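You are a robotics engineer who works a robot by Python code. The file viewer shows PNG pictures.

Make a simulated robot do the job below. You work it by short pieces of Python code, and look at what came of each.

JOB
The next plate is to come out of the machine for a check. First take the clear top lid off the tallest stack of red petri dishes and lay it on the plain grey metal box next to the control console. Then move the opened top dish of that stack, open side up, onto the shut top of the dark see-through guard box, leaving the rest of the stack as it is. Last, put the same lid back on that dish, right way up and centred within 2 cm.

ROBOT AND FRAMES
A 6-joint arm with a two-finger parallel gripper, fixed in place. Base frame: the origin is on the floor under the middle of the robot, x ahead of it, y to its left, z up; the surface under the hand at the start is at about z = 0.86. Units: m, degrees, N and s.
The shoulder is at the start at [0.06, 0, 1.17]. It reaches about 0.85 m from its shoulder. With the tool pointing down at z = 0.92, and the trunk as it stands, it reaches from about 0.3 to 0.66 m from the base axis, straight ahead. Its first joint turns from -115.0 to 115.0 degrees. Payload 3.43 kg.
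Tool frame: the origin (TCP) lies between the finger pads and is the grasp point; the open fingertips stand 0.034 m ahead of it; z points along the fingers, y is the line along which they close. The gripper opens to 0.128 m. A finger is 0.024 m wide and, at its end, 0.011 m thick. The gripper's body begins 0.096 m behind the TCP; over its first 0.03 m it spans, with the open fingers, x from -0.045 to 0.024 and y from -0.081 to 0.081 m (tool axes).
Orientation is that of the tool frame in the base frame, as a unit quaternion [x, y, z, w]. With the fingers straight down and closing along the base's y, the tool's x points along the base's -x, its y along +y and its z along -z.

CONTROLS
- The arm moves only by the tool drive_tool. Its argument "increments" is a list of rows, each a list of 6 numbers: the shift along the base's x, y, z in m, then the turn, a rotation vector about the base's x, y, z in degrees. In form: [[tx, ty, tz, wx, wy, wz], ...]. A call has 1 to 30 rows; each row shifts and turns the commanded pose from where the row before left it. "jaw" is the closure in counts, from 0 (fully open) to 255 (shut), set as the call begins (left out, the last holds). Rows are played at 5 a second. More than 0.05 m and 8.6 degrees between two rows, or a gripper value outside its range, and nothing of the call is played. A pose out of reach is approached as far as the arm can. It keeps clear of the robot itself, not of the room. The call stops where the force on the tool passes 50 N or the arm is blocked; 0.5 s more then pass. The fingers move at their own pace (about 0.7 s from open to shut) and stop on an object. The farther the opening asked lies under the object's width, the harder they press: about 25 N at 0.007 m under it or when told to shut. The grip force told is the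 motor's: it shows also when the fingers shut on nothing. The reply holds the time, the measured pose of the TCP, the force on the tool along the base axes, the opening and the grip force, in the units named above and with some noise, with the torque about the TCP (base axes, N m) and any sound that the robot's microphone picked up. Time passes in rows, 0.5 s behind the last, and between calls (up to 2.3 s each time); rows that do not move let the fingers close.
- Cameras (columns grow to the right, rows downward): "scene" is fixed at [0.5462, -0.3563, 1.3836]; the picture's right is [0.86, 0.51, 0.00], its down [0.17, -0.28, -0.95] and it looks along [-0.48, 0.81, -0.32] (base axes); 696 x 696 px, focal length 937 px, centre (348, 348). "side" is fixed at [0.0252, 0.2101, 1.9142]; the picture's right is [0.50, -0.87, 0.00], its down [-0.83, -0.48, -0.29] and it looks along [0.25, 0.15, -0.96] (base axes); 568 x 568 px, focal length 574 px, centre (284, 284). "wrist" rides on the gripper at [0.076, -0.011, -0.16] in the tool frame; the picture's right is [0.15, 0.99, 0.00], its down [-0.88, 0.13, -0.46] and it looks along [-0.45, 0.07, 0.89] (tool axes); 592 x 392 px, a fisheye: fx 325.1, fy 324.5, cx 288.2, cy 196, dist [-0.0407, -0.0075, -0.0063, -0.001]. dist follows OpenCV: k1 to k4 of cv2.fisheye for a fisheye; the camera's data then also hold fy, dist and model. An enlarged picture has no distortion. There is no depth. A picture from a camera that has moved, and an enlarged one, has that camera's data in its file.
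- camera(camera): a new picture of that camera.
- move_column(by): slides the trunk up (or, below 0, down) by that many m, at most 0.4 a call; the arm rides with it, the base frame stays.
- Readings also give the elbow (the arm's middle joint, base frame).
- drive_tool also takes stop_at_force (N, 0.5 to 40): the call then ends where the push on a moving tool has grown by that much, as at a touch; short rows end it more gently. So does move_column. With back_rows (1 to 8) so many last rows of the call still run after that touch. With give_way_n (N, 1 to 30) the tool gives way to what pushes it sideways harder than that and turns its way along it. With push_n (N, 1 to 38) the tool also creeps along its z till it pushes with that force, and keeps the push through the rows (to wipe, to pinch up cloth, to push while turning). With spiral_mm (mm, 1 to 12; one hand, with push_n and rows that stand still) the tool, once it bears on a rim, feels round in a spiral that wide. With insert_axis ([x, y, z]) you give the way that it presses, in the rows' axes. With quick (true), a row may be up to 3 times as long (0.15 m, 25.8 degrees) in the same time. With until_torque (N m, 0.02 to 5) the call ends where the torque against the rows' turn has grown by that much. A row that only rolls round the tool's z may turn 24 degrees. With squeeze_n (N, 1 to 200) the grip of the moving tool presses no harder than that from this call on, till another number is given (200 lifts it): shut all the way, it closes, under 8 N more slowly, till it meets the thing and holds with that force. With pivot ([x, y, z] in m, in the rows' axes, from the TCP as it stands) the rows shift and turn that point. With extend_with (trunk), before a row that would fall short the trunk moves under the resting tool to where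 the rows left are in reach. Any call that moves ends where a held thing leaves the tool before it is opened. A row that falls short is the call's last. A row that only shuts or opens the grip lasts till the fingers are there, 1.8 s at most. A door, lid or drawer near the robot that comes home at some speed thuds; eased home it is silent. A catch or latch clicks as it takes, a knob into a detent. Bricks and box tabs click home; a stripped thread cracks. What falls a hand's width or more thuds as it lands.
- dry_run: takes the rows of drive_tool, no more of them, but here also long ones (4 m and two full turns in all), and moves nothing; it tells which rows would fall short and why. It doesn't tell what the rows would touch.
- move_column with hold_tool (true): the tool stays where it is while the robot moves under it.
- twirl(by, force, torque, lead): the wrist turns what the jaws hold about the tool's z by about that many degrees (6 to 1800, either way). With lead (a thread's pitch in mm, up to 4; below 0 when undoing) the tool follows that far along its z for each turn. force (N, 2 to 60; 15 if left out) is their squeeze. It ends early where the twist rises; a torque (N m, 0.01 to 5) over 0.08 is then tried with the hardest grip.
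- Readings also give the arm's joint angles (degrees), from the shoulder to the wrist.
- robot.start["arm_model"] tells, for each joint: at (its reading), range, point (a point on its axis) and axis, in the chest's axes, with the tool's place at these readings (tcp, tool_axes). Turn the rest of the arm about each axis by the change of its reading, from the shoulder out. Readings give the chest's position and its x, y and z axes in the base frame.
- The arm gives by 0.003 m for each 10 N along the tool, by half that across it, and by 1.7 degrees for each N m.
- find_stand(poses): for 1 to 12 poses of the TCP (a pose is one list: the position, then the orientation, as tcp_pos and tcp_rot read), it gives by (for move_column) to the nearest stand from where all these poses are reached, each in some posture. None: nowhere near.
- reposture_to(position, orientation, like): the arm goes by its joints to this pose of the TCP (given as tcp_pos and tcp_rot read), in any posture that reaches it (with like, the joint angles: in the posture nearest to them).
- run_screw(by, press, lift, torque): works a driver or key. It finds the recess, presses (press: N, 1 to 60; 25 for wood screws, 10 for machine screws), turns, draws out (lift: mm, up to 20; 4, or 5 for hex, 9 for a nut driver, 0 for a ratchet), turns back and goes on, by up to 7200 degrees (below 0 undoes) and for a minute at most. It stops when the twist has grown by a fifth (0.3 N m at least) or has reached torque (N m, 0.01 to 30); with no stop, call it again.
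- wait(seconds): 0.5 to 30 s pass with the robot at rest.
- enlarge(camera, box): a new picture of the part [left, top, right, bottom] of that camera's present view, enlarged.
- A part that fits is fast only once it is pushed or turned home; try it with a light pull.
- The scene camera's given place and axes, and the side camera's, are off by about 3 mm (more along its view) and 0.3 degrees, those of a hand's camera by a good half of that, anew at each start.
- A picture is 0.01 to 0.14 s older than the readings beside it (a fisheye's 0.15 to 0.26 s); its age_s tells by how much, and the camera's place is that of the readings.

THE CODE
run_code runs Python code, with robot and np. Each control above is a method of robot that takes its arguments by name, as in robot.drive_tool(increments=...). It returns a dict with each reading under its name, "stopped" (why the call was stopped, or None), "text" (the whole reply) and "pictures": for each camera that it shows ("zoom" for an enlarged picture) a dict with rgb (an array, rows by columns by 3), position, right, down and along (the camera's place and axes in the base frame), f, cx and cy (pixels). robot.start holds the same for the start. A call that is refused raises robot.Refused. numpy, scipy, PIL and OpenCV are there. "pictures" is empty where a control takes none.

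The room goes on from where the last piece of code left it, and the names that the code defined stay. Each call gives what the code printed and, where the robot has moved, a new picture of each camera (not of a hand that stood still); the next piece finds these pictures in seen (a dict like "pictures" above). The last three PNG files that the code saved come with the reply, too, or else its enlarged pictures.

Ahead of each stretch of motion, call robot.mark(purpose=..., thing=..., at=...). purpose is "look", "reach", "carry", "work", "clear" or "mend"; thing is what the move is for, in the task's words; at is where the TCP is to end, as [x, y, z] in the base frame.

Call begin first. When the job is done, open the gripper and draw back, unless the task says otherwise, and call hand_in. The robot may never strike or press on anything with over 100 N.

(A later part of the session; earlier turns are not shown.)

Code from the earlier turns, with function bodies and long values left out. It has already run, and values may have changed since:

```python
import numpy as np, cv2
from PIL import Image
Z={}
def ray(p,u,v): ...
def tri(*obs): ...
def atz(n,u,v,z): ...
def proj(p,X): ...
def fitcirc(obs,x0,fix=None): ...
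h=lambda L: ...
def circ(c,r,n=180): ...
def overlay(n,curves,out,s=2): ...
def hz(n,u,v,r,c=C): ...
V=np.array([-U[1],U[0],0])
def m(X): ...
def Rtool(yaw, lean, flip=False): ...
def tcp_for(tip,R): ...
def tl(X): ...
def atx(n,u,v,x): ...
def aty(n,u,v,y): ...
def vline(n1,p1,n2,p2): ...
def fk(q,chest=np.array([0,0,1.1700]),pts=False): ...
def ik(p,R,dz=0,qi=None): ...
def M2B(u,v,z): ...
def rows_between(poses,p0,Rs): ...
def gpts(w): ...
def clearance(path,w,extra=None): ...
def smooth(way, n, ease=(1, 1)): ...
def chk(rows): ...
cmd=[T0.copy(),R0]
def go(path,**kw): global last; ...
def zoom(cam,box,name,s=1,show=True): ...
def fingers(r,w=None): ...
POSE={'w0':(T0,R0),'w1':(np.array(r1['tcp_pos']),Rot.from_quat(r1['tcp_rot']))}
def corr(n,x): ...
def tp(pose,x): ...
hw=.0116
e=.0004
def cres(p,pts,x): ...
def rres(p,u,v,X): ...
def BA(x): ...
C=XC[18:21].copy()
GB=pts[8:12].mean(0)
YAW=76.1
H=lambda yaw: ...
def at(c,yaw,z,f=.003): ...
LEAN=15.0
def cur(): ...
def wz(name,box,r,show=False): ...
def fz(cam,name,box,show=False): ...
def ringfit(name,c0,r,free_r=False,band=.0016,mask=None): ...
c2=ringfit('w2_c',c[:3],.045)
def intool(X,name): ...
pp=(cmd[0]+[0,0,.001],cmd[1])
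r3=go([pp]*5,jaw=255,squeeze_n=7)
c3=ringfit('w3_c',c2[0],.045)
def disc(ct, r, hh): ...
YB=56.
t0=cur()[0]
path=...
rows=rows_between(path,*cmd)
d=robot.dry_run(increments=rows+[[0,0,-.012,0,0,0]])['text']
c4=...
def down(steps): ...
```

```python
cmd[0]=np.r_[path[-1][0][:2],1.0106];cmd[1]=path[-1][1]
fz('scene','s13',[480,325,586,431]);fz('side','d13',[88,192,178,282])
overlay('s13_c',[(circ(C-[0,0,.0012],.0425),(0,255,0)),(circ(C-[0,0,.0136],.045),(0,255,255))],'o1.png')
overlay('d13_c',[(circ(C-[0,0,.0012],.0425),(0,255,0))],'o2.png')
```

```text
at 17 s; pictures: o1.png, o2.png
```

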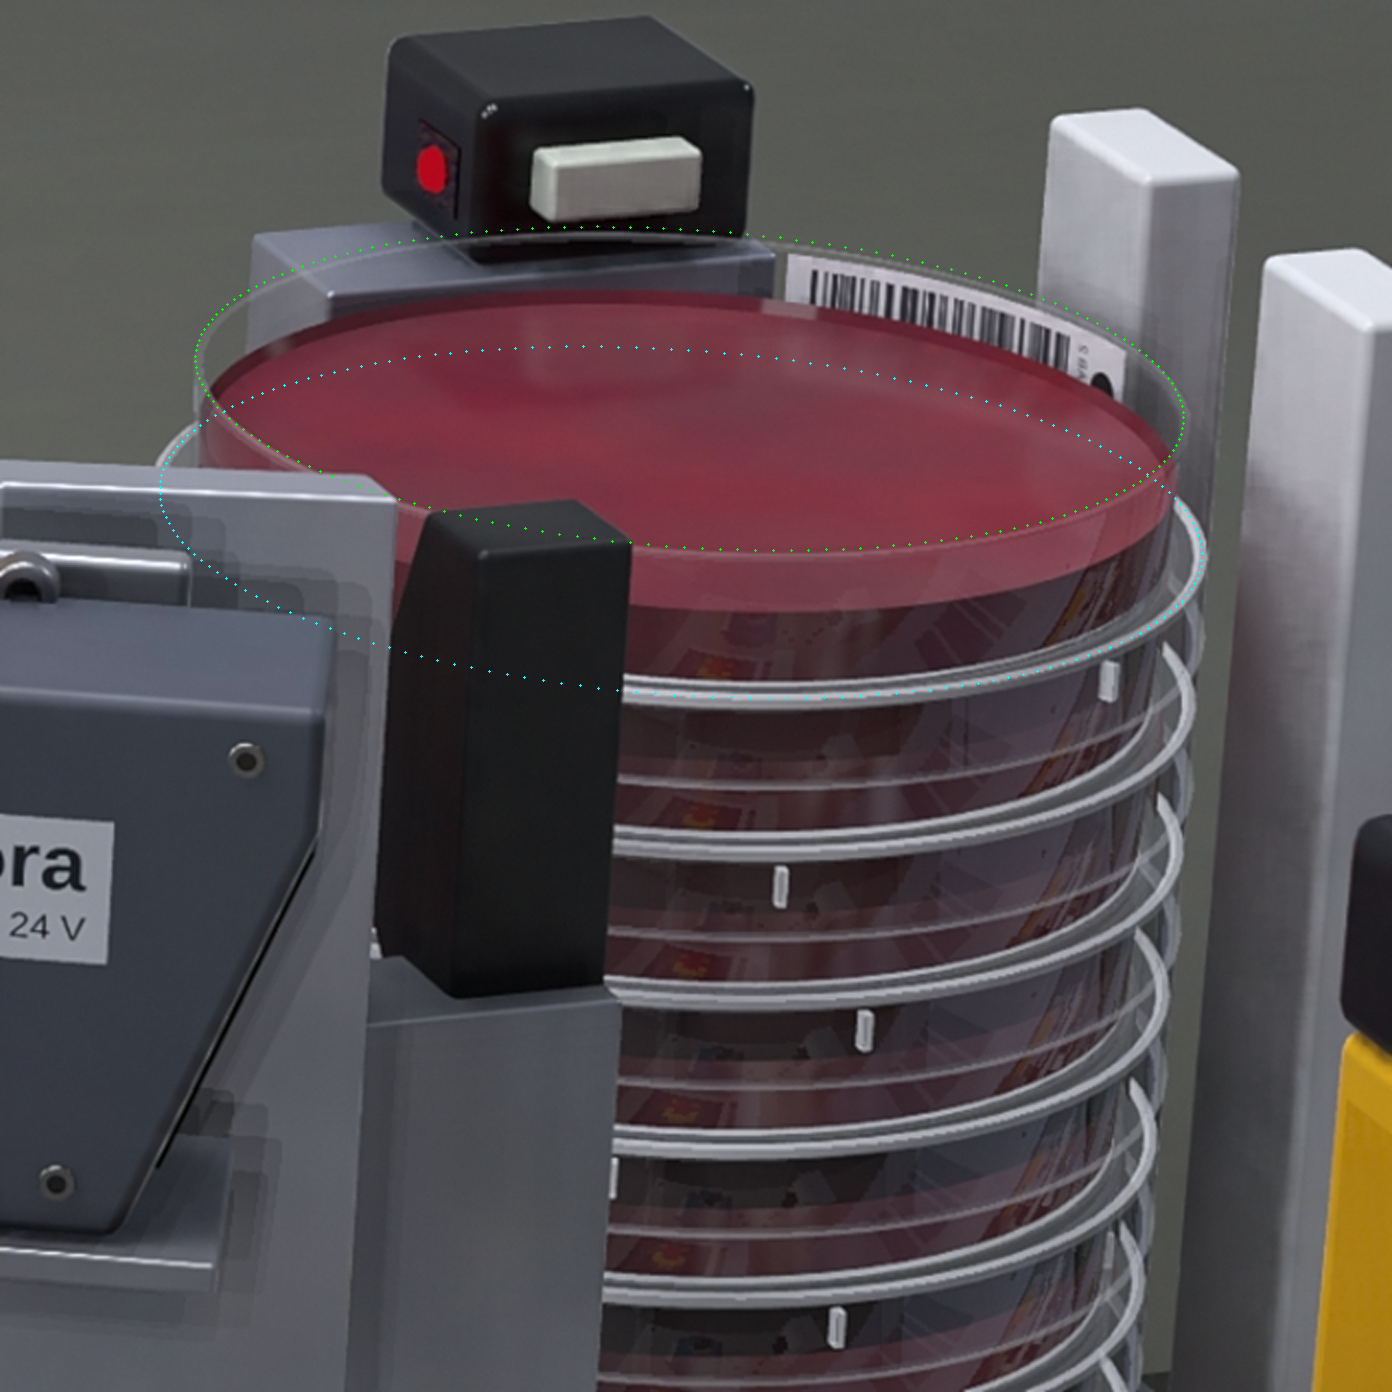

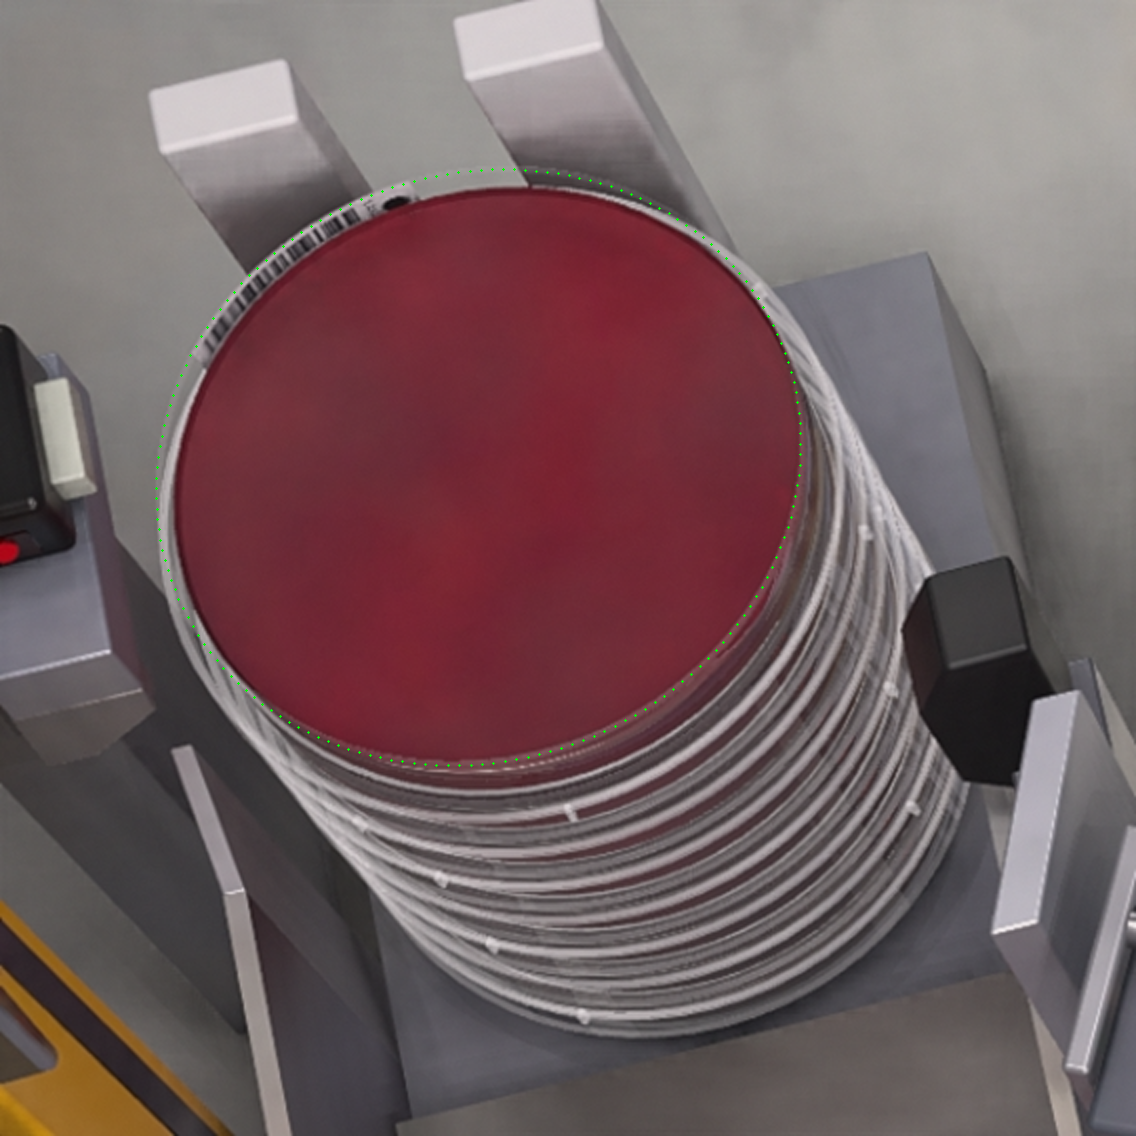

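```python
t0=cur()[0];print(cur())
pa=[(cmd[0]+[0,0,z],cmd[1]) for z in (.0003,.0006,.001,.004,.011,.02)]
tb=t0+[0,0,.02]
pb=smooth([(tb,YB,LEAN),(tb+[0,0,.025]+.02*V,58,LEAN),(M2B(-.18,-.205,1.056),67,LEAN),(M2B(-.08,-.08,1.074),75,LEAN),(M2B(-.014,-.016,1.056),YAW,LEAN),(at(C,YAW,1.040,.0015),YAW,LEAN),(at(C,YAW,1.032,.002),YAW,LEAN)],22,ease=(1,2))
print(clearance(pb,.104))
d=robot.dry_run(increments=rows_between(pa+pb,*cmd))['text'];print(d)
if 'every row' in d:
    robot.mark(purpose='clear',thing='clear lid on the grey metal box',at=[float(x) for x in pa[-1][0]])
    go(pa,jaw=48)
    robot.mark(purpose='reach',thing='opened top dish of the tallest stack',at=[float(x) for x in tcp_for(at(C,YAW,1.0205,.002),Rtool(YAW,LEAN))])
    r6=go(pb)
    wz('w6',[180,60,400,260],r6);fz('scene','s14',[465,300,605,410])
    overlay('w6_c',[(circ(C-[0,0,.0016],.0426),(0,255,0)),(circ(C-[0,0,.0136],.045),(0,255,255)),(fingers(r6),(255,255,0))],'o1.png')
    overlay('s14_c',[(fingers(r6),(255,255,0))],'o2.png')
```

```text
(array([0.2565015 , 0.23445856, 0.97775852]), 56.00000000000003, 14.99999999999997)
{'post': (0.044, 17), 'catch': (0.023, 18), 'latch': (0.018, 18), 'curtL': (0.013, 18), 'curtR': (0.058, 7), 'reader': (0.023, 12), 'black': (0.033, 15), 'p1': (0.05, 19), 'p2': (0.013, 19), 'sens': (0.02, 21), 'sensb': (0.017, 21), 'console': (0.023, 0)}
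every row is in reach
(6, np.float64(0.009), np.float64(0.0))
time: 18.9
tcp_pos: [0.2497, 0.2277, 1.0307]
tcp_rot: [-0.465, 0.876, 0.059, 0.118]
ft_force: [0.0, 0.9, 0.3]
torque: [-0.02, -0.01, 0.02]
gripper_width: 0.1045
finger_force: 0.0
joint angles: [-49.0, -7.1, 0.0, 143.6, 3.1, 28.4, -9.6]
elbow: [0.0593, -0.0011, 1.4676]
joints allow a turn about the tool's z of: [180.0, -160.0]
trunk travel left (down, up): [-0.85, 0.14]
chest position: [-0.0002, -0.0004, 1.1697]
chest axes: [[1.0, 0.0, 0.0], [0.0, 1.0, -0.0001], [0.0, 0.0001, 1.0]]
err [-0.0019  0.0005  0.0001] [-0.08 -0.39 -0.13] tip [0.2549 0.2349 0.9979]
(22, np.float64(0.0293), np.float64(2.18))
time: 23.6
tcp_pos: [0.2128, 0.6233, 1.0649]
tcp_rot: [-0.611, 0.78, 0.082, 0.103]
ft_force: [0.9, -0.3, -0.9]
torque: [0.01, 0.02, 0.0]
gripper_width: 0.1045
finger_force: 0.1
joint angles: [-76.0, 58.4, 0.0, 36.2, 0.2, 70.3, -0.2]
elbow: [0.1247, 0.2648, 1.2963]
joints allow a turn about the tool's z of: [170.0, -170.0]
trunk travel left (down, up): [-0.85, 0.14]
chest position: [-0.0002, -0.0006, 1.1697]
chest axes: [[1.0, 0.0, 0.0], [0.0, 1.0, 0.0001], [0.0, -0.0001, 1.0]]
err [-0.0009  0.0009  0.0001] [0.16 0.08 0.06] tip [0.2149 0.6319 1.0321]
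at 24 s; pictures: scene, wrist, side, o1.png, o2.png
```

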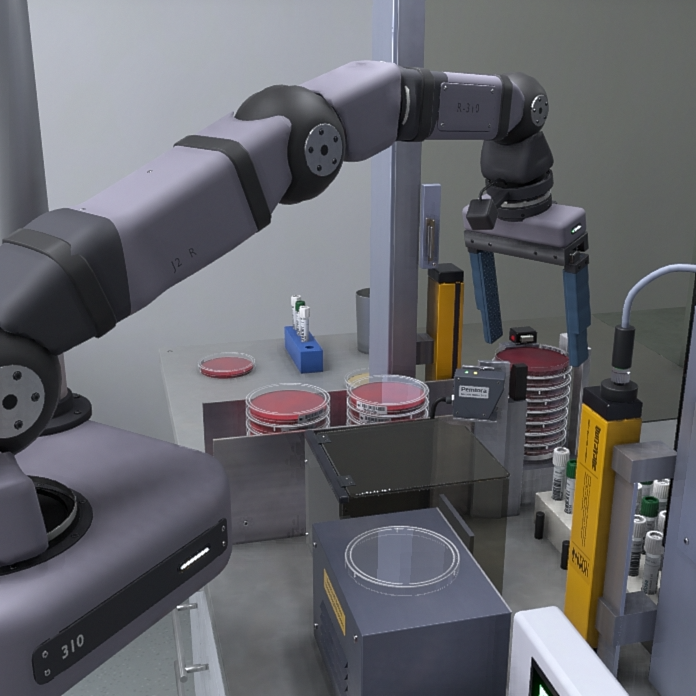

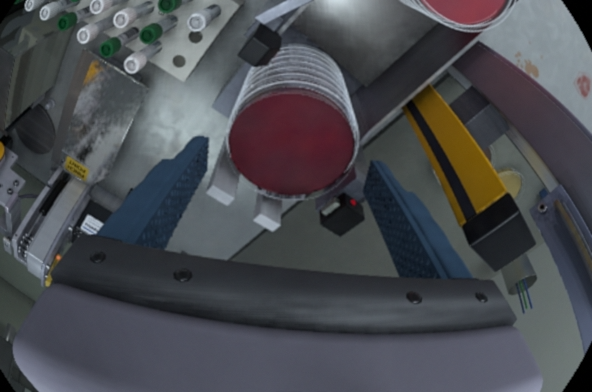

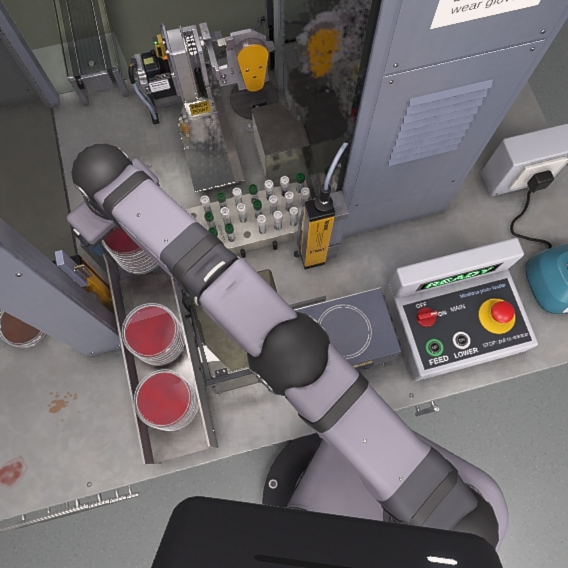

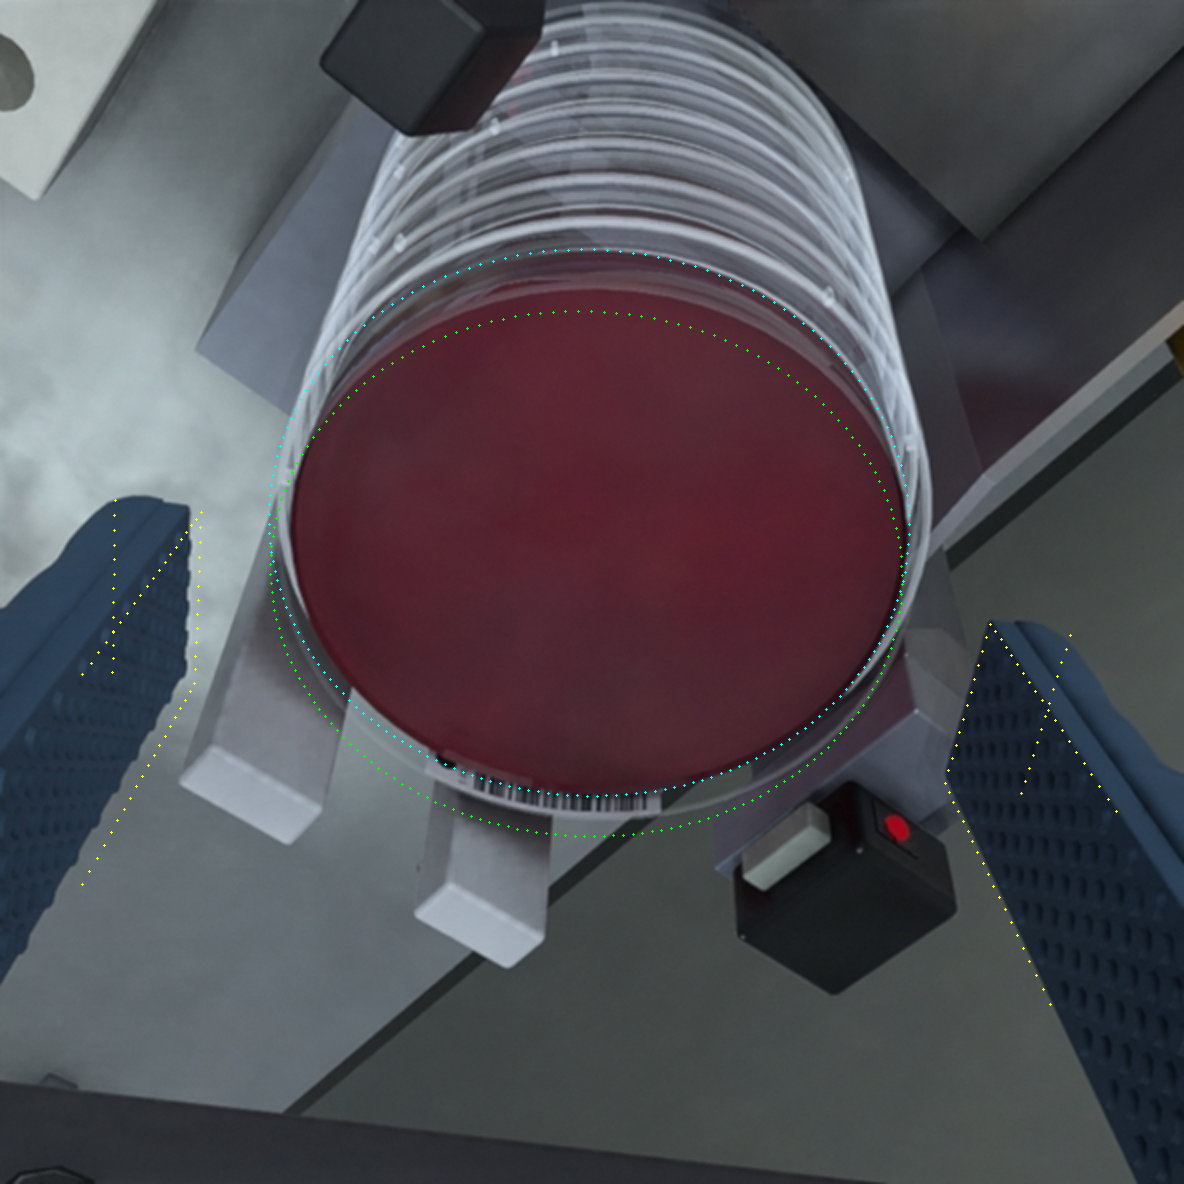

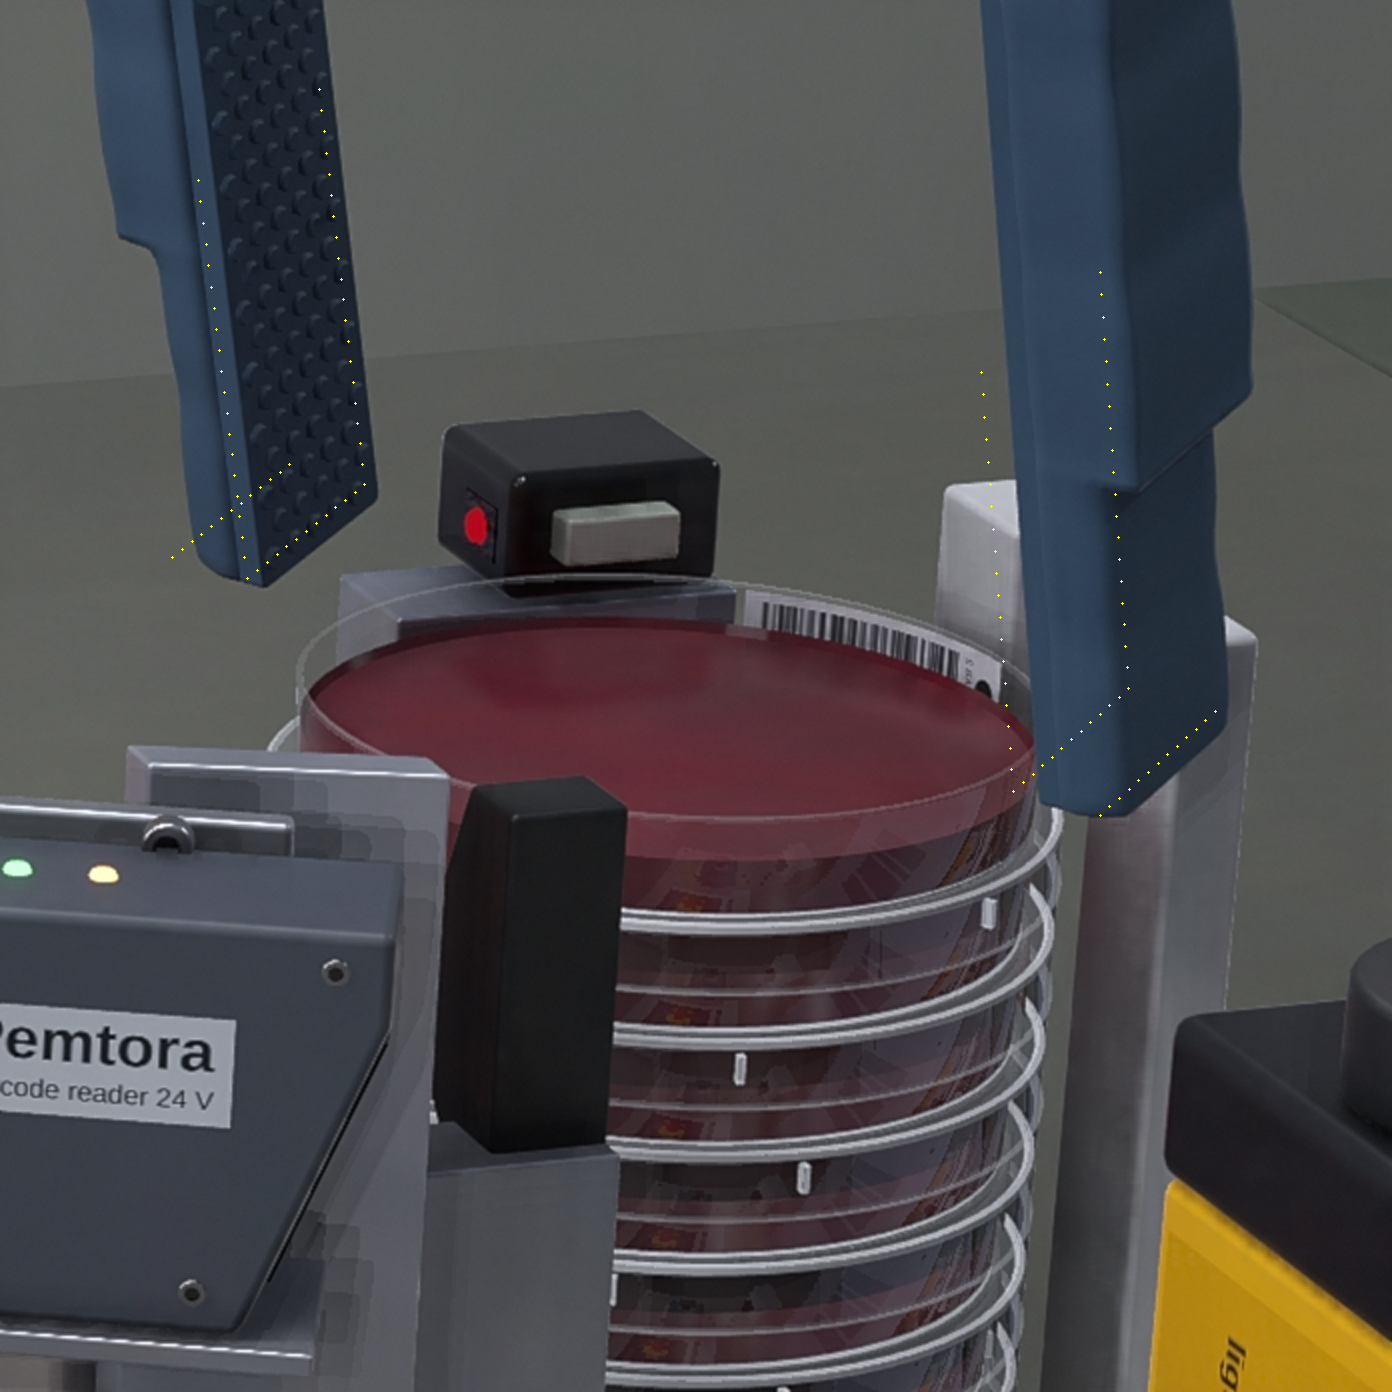

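```python
OFF=POSE['w1'][1].inv().apply(Z['w1']['position']-POSE['w1'][0]);print(OFF)
def intool(X,name):
    R=POSE[name][1];return R.inv().apply(X-(Z[name]['position']-R.apply(OFF))).round(4)
for n,c in (('w2',c2),('w3',c3),('w4',c4)): print(n,intool(c[0],n))
dw=h([(282,560),(305,440),(380,355),(480,303),(600,286),(720,308),(830,380),(900,480),(915,570),(880,680),(800,760),(700,802),(590,816),(480,797),(380,742),(315,660)])
c6,e_=fitcirc([('w6_c',dw)],[*C,.0426],fix={3:.0426});print(c6,e_,intool(c6[:3],'w6'))
Rg=Rtool(YAW,LEAN);d=Rg.apply(intool(c6[:3],'w6')-[0,0,.034]);print('dish top minus tip: fwd,left,z',d@H(YAW),d@H(YAW+90),d[2])
d=Rg.apply(intool(c3[0],'w3')-[0,0,.034]);print('lid grasp: fwd,left,z',d@H(YAW),d@H(YAW+90),d[2])
def corner(n,u,v,tipc,w):
    X=tipc+Rg.apply([hw,w/2+e,0]);o,dd=ray(Z[n],u,v);Y=o+dd*((X-o)@dd);return (Y-X).round(4)
print('scene: offset from command', corner('s14_c',265/2,586/2,cur()[0],.1045), corner('s9_c',245/2,661/2,at(C,YAW,1.0232),.108),corner('s10_c',141,328,at(C,YAW,1.0242),.0913))
```

```text
[ 0.07513667 -0.01045991 -0.15915521]
w2 [0.004  0.0005 0.0279]
w3 [0.0046 0.0007 0.0279]
w4 [0.0039 0.0005 0.0276]
[0.2137 0.6269 1.024  0.0426] 0.00051 [0.0065 0.0015 0.0407]
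dish top minus tip: fwd,left,z -0.004544430268692058 0.0014999999999999998 -0.008154026829303142
lid grasp: fwd,left,z -0.0060220549760550916 0.0006999999999999992 0.004701579932891724
scene: offset from command [ 0.0017  0.0005 -0.0005] [ 0.0009 -0.0003 -0.0017] [-0.0017 -0.0008 -0.0003]
at 24 s; pictures: none, as the robot has not moved
```

```python
t0=cur()[0]
path=smooth([cur(),(t0+[0,0,-.0118]+.001*H(YAW+90),YAW,LEAN)],4)
r7=go(path)
wz('w7',[180,60,400,260],r7);fz('scene','s15',[465,300,605,410])
overlay('w7_c',[],'o1.png');overlay('s15_c',[(fingers(r7),(255,255,0)),(circ(C-[0,0,.0136],.0565),(0,255,255))],'o2.png')
```

```text
(4, np.float64(0.0038), np.float64(0.0))
time: 24.6
tcp_pos: [0.2136, 0.6241, 1.0526]
tcp_rot: [-0.611, 0.78, 0.082, 0.103]
ft_force: [-0.3, 0.1, 0.1]
torque: [0.0, -0.01, -0.03]
gripper_width: 0.1045
finger_force: 0.2
joint angles: [-76.1, 58.5, 0.0, 38.3, 0.2, 68.1, -0.2]
elbow: [0.1247, 0.2648, 1.2963]
joints allow a turn about the tool's z of: [170.0, -170.0]
trunk travel left (down, up): [-0.85, 0.14]
chest position: [-0.0002, -0.0005, 1.1697]
chest axes: [[1.0, 0.0, 0.0], [0.0, 1.0, 0.0], [0.0, 0.0, 1.0]]
err [ 0.0008  0.0015 -0.0004] [0.16 0.08 0.06] tip [0.2157 0.6327 1.0198]
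at 25 s; pictures: scene, wrist, side, o1.png, o2.png
```

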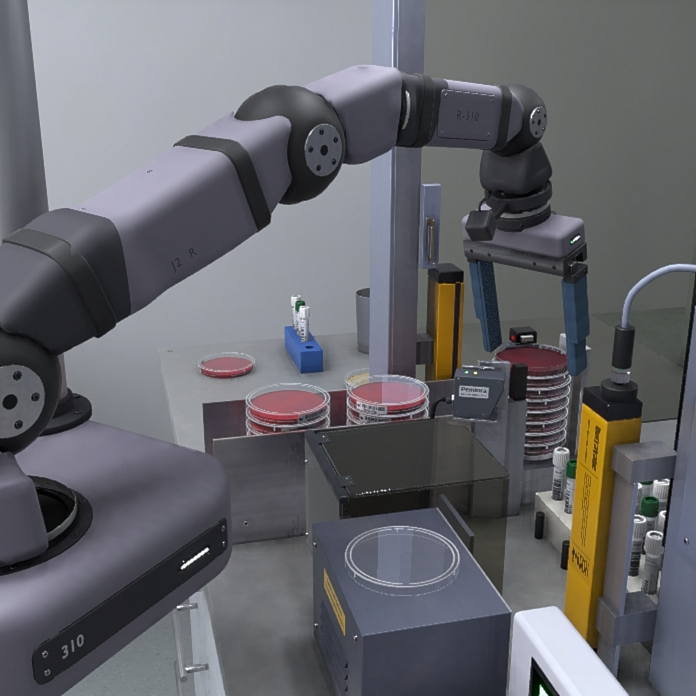

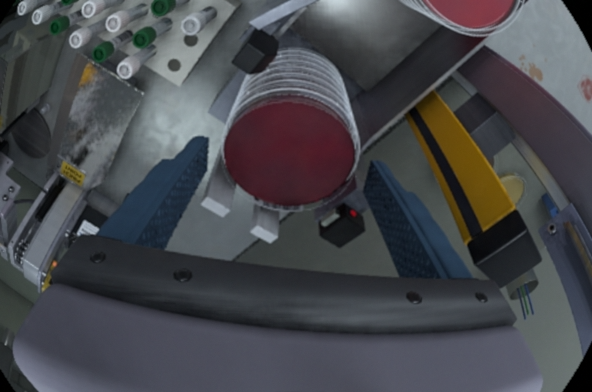

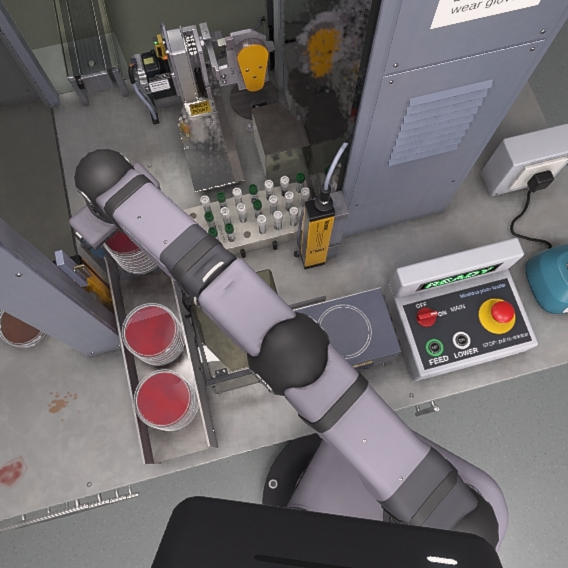

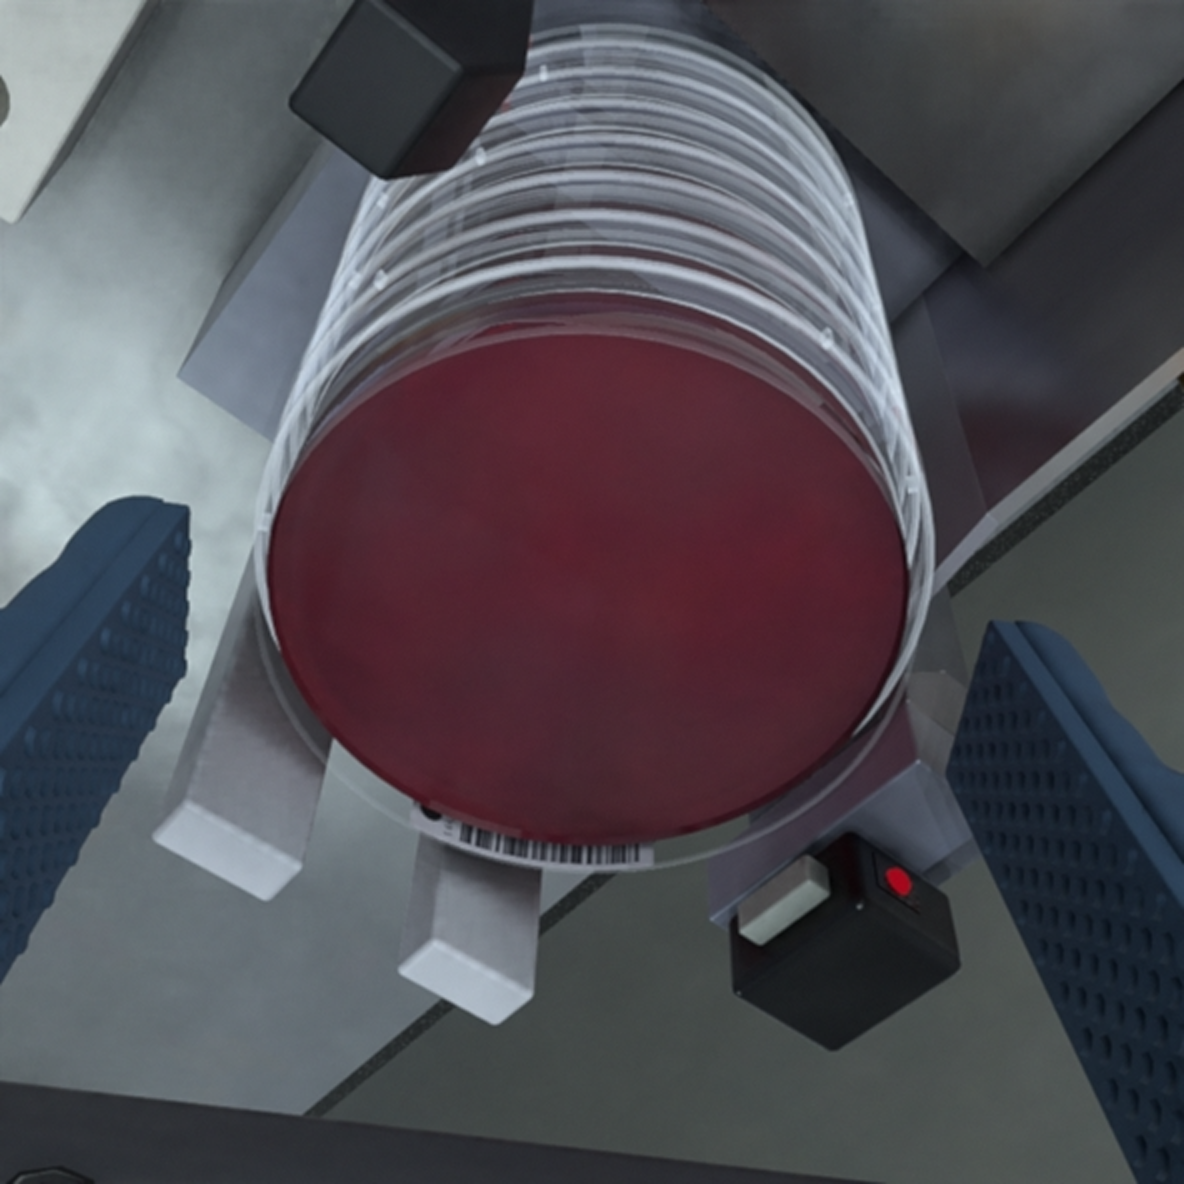

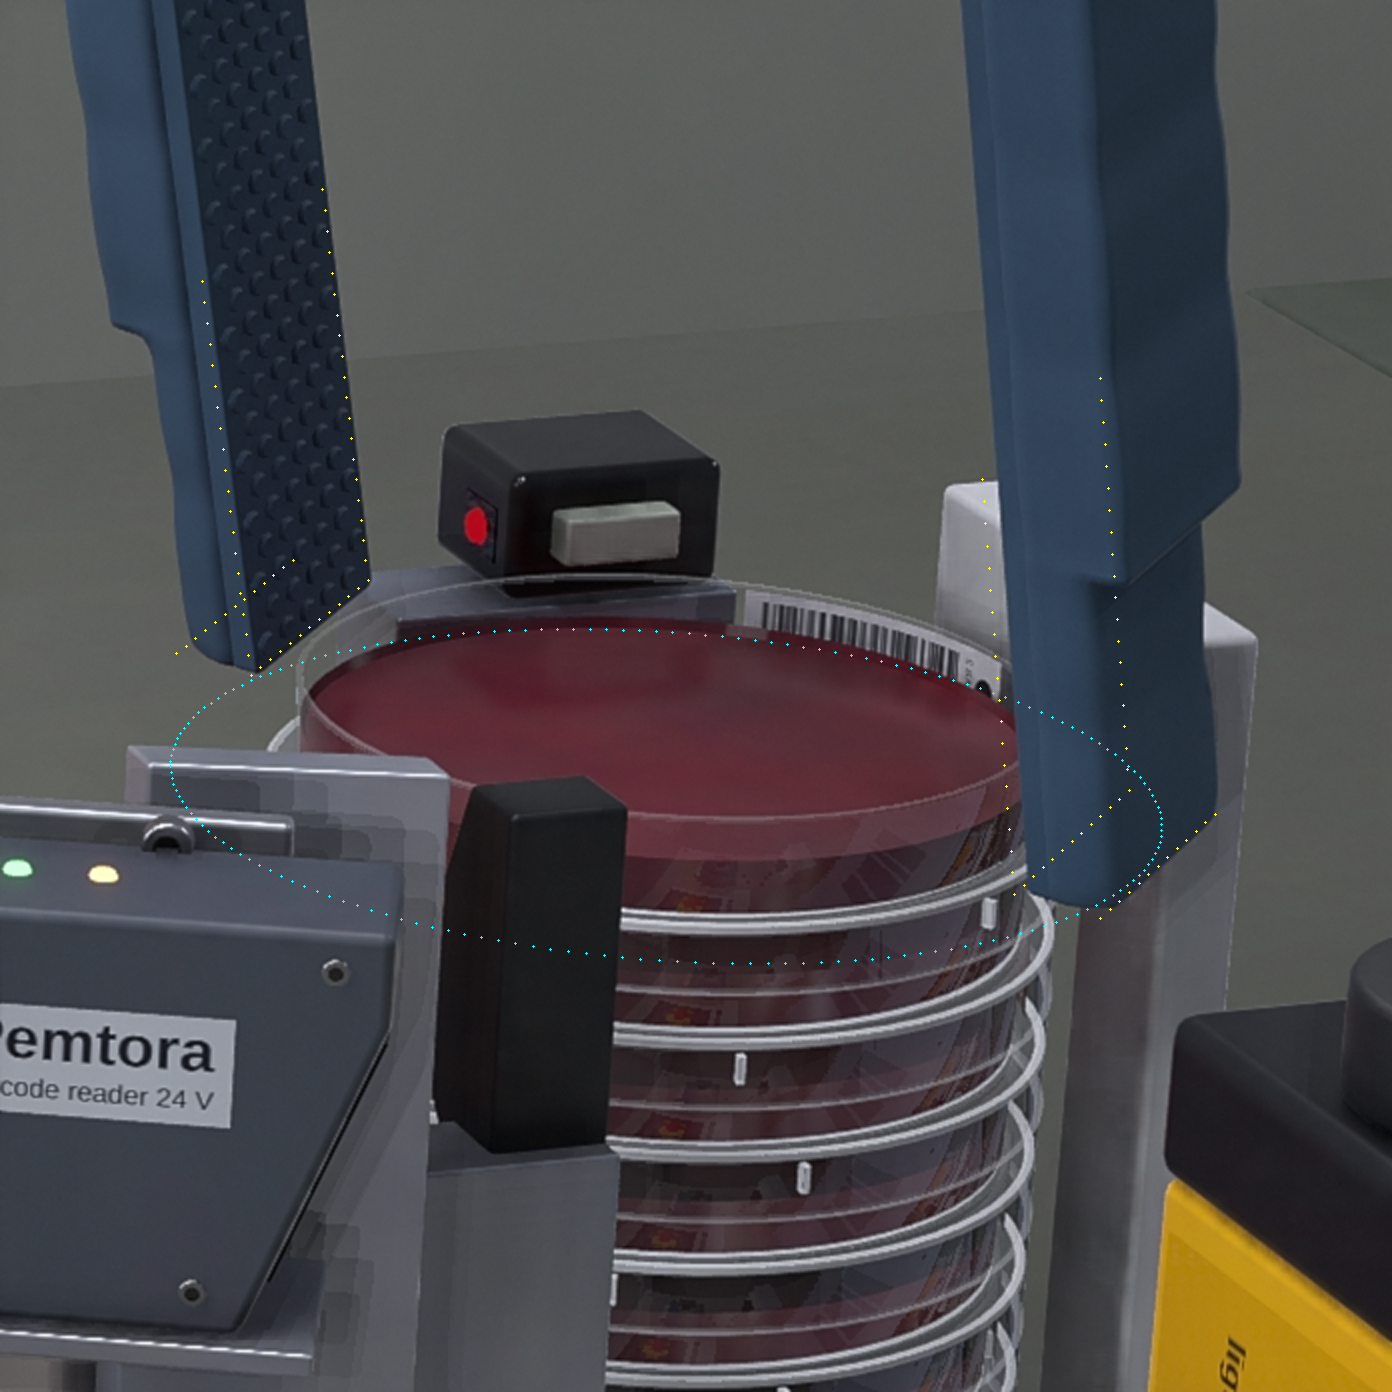

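```python
r8=go([(cmd[0].copy(),cmd[1])]*3,jaw=255,squeeze_n=8)
wz('w8',[180,60,400,260],r8,show=True);fz('scene','s16',[465,300,605,410],show=True)
```

```text
(3, np.float64(0.0), np.float64(0.0))
time: 26.8
tcp_pos: [0.2138, 0.6241, 1.0529]
tcp_rot: [-0.611, 0.78, 0.082, 0.104]
ft_force: [0.2, -0.1, 0.3]
mean force: [-0.19, 0.09, -0.23]
torque: [0.03, 0.04, -0.01]
gripper_width: 0.0855
finger_force: 7.1
joint angles: [-76.1, 58.4, 0.0, 38.3, 0.2, 68.1, -0.2]
elbow: [0.1247, 0.2648, 1.2963]
joints allow a turn about the tool's z of: [170.0, -170.0]
trunk travel left (down, up): [-0.85, 0.14]
chest position: [-0.0002, -0.0005, 1.1697]
chest axes: [[1.0, 0.0, 0.0], [0.0, 1.0, 0.0], [0.0, 0.0, 1.0]]
err [ 0.001   0.0015 -0.0001] [ 0.23 -0.01  0.05] tip [0.2159 0.6328 1.0201]
at 27 s; pictures: scene, wrist, side, w8.png, s16.png
```

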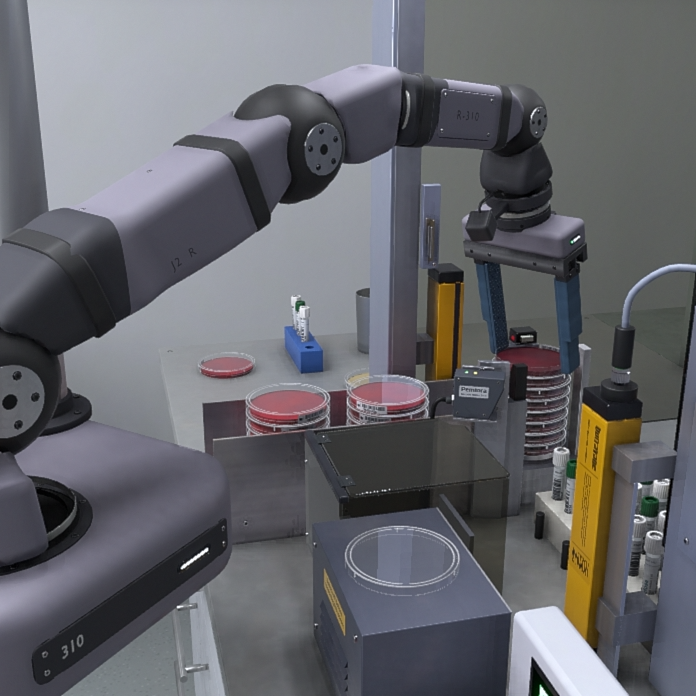

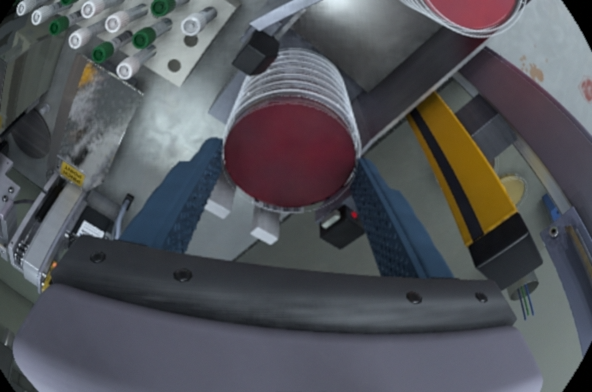

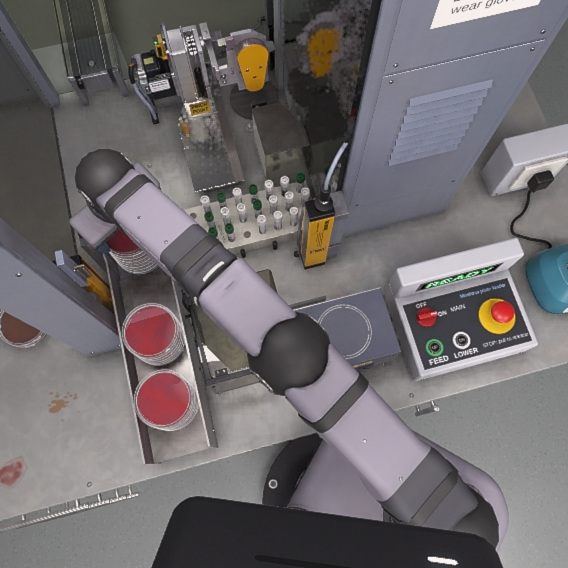

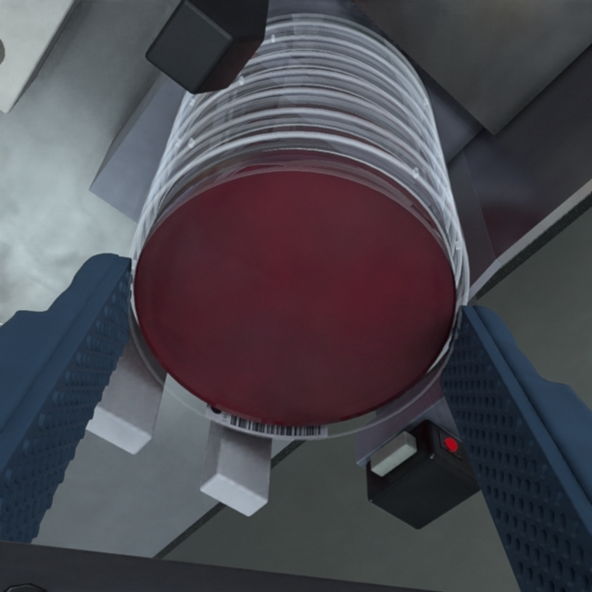

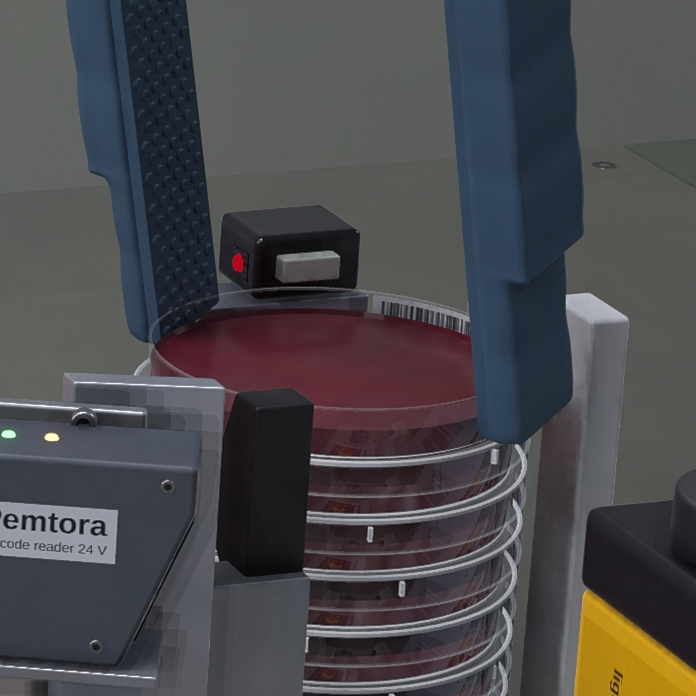

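```python
YG=72.;GD=M2B(-.19,-.149,.9925);print(GD)
t0=cur()[0]
path=smooth([cur(),(t0+[0,0,.026],YAW,LEAN),(M2B(-.008,-.013,1.066),YAW,LEAN),(M2B(-.075,-.066,1.08),75,LEAN),(M2B(-.155,-.124,1.064),73,LEAN),(at(GD,YG,1.032,.005),YG,LEAN),(at(GD,YG,1.008,.004),YG,LEAN)],23,ease=(2,1))
print(clearance(path[5:],.0855,disc([.004,0,.027],.043,.0125)))
rows=rows_between(path,*cmd);print(chk(rows));print(np.array(rows)[:8,:3].round(4))
d=robot.dry_run(increments=rows+[[0,0,-.012,0,0,0]])['text'];print(d)
if 'every row' in d:
    robot.mark(purpose='carry',thing='opened dish to the top of the guard box',at=[float(x) for x in path[-1][0]-[0,0,.009]])
    r9=go(path)
    wz('w9',[150,20,430,280],r9,show=True);fz('scene','s17',[300,330,590,540],show=True)
```

```text
[0.1847053  0.38947144 0.9925    ]
{'post': (0.054, 0), 'catch': (0.036, 0), 'latch': (0.027, 0), 'curtL': (0.029, 0), 'reader': (0.01, 10), 'black': (0.018, 0), 'p1': (0.031, 0), 'p2': (0.026, 0), 'sens': (0.032, 0), 'sensb': (0.046, 0)}
(23, np.float64(0.02), np.float64(0.42))
[[ 0.      0.      0.0003]
 [ 0.      0.      0.0024]
 [-0.      0.      0.006 ]
 [ 0.     -0.      0.0099]
 [ 0.0005 -0.0014  0.0126]
 [ 0.0033 -0.013   0.0133]
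 [-0.0004 -0.0155  0.0056]
 [-0.002  -0.018   0.0043]]
every row is in reach
(23, np.float64(0.02), np.float64(0.42))
time: 29.6
tcp_pos: [0.2066, 0.5287, 1.1107]
tcp_rot: [-0.603, 0.787, 0.079, 0.105]
ft_force: [-0.1, -0.2, -0.9]
torque: [-0.03, 0.03, -0.02]
gripper_width: 0.0645
finger_force: 0.0
joint angles: [-74.5, 30.3, 0.0, 76.4, 0.0, 58.1, -0.5]
elbow: [0.1077, 0.1734, 1.4115]
joints allow a turn about the tool's z of: [170.0, -170.0]
trunk travel left (down, up): [-0.85, 0.14]
chest position: [0.0008, 0.0017, 1.1711]
chest axes: [[1.0, 0.0, -0.0003], [0.0, 1.0, -0.0015], [0.0003, 0.0015, 1.0]]
stopped in row 12: the held thing left the tool; the commanded pose is now the measured one
err [0.0234 0.1438 0.0699] [ 0.06 -0.15  2.9 ] tip [0.209  0.5372 1.0779]
at 30 s; pictures: scene, wrist, side, w9.png, s17.png
```

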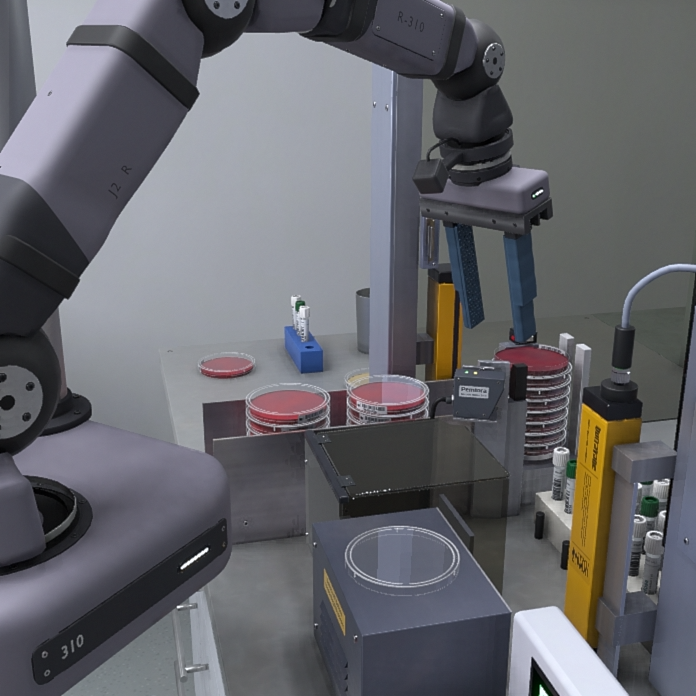

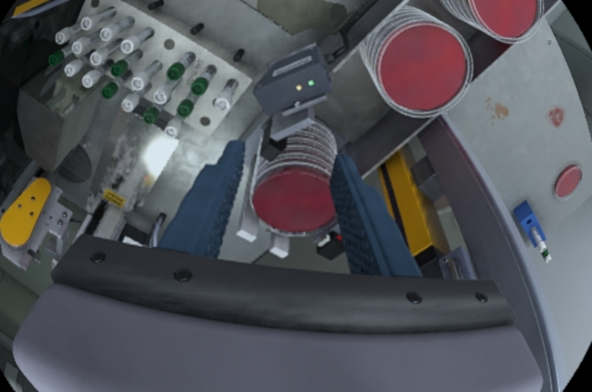

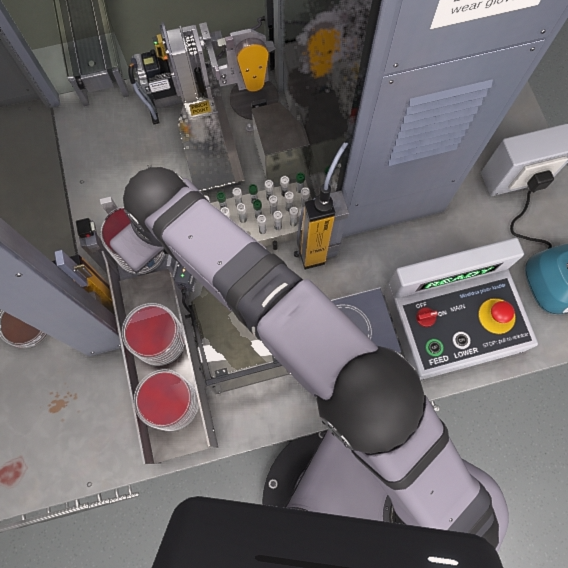

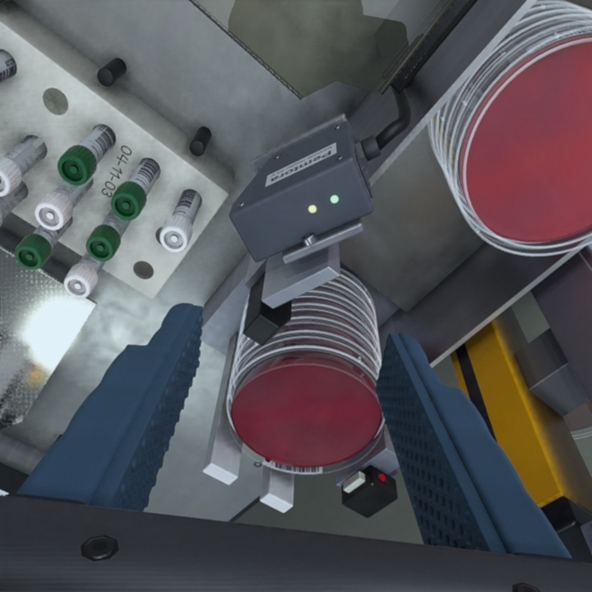

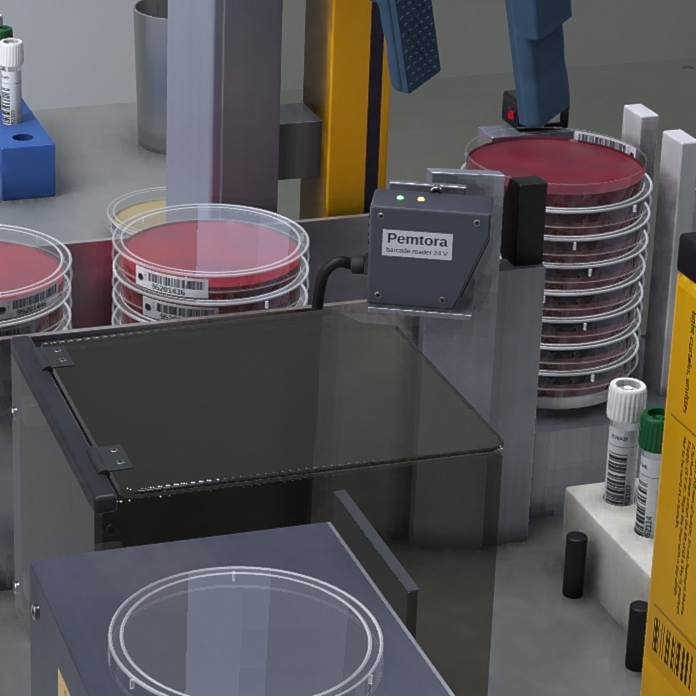

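```python
fz('scene','s18',[480,325,586,431])
overlay('s18_c',[(circ(C-[0,0,.0016],.0426),(0,255,0)),(circ(C-[0,0,.0136],.045),(0,255,255))],'o1.png')
wz('w10',[230,120,360,265],r9);overlay('w10_c',[],'o2.png')
a=Z['s13']['rgb'].astype(float);b=Z['s18']['rgb'].astype(float)
Image.fromarray(np.clip(128+2*(b*a.mean()/b.mean()-a),0,255).astype(np.uint8)).save('diff.png')
```

```text
at 34 s; pictures: o1.png, o2.png, diff.png
```

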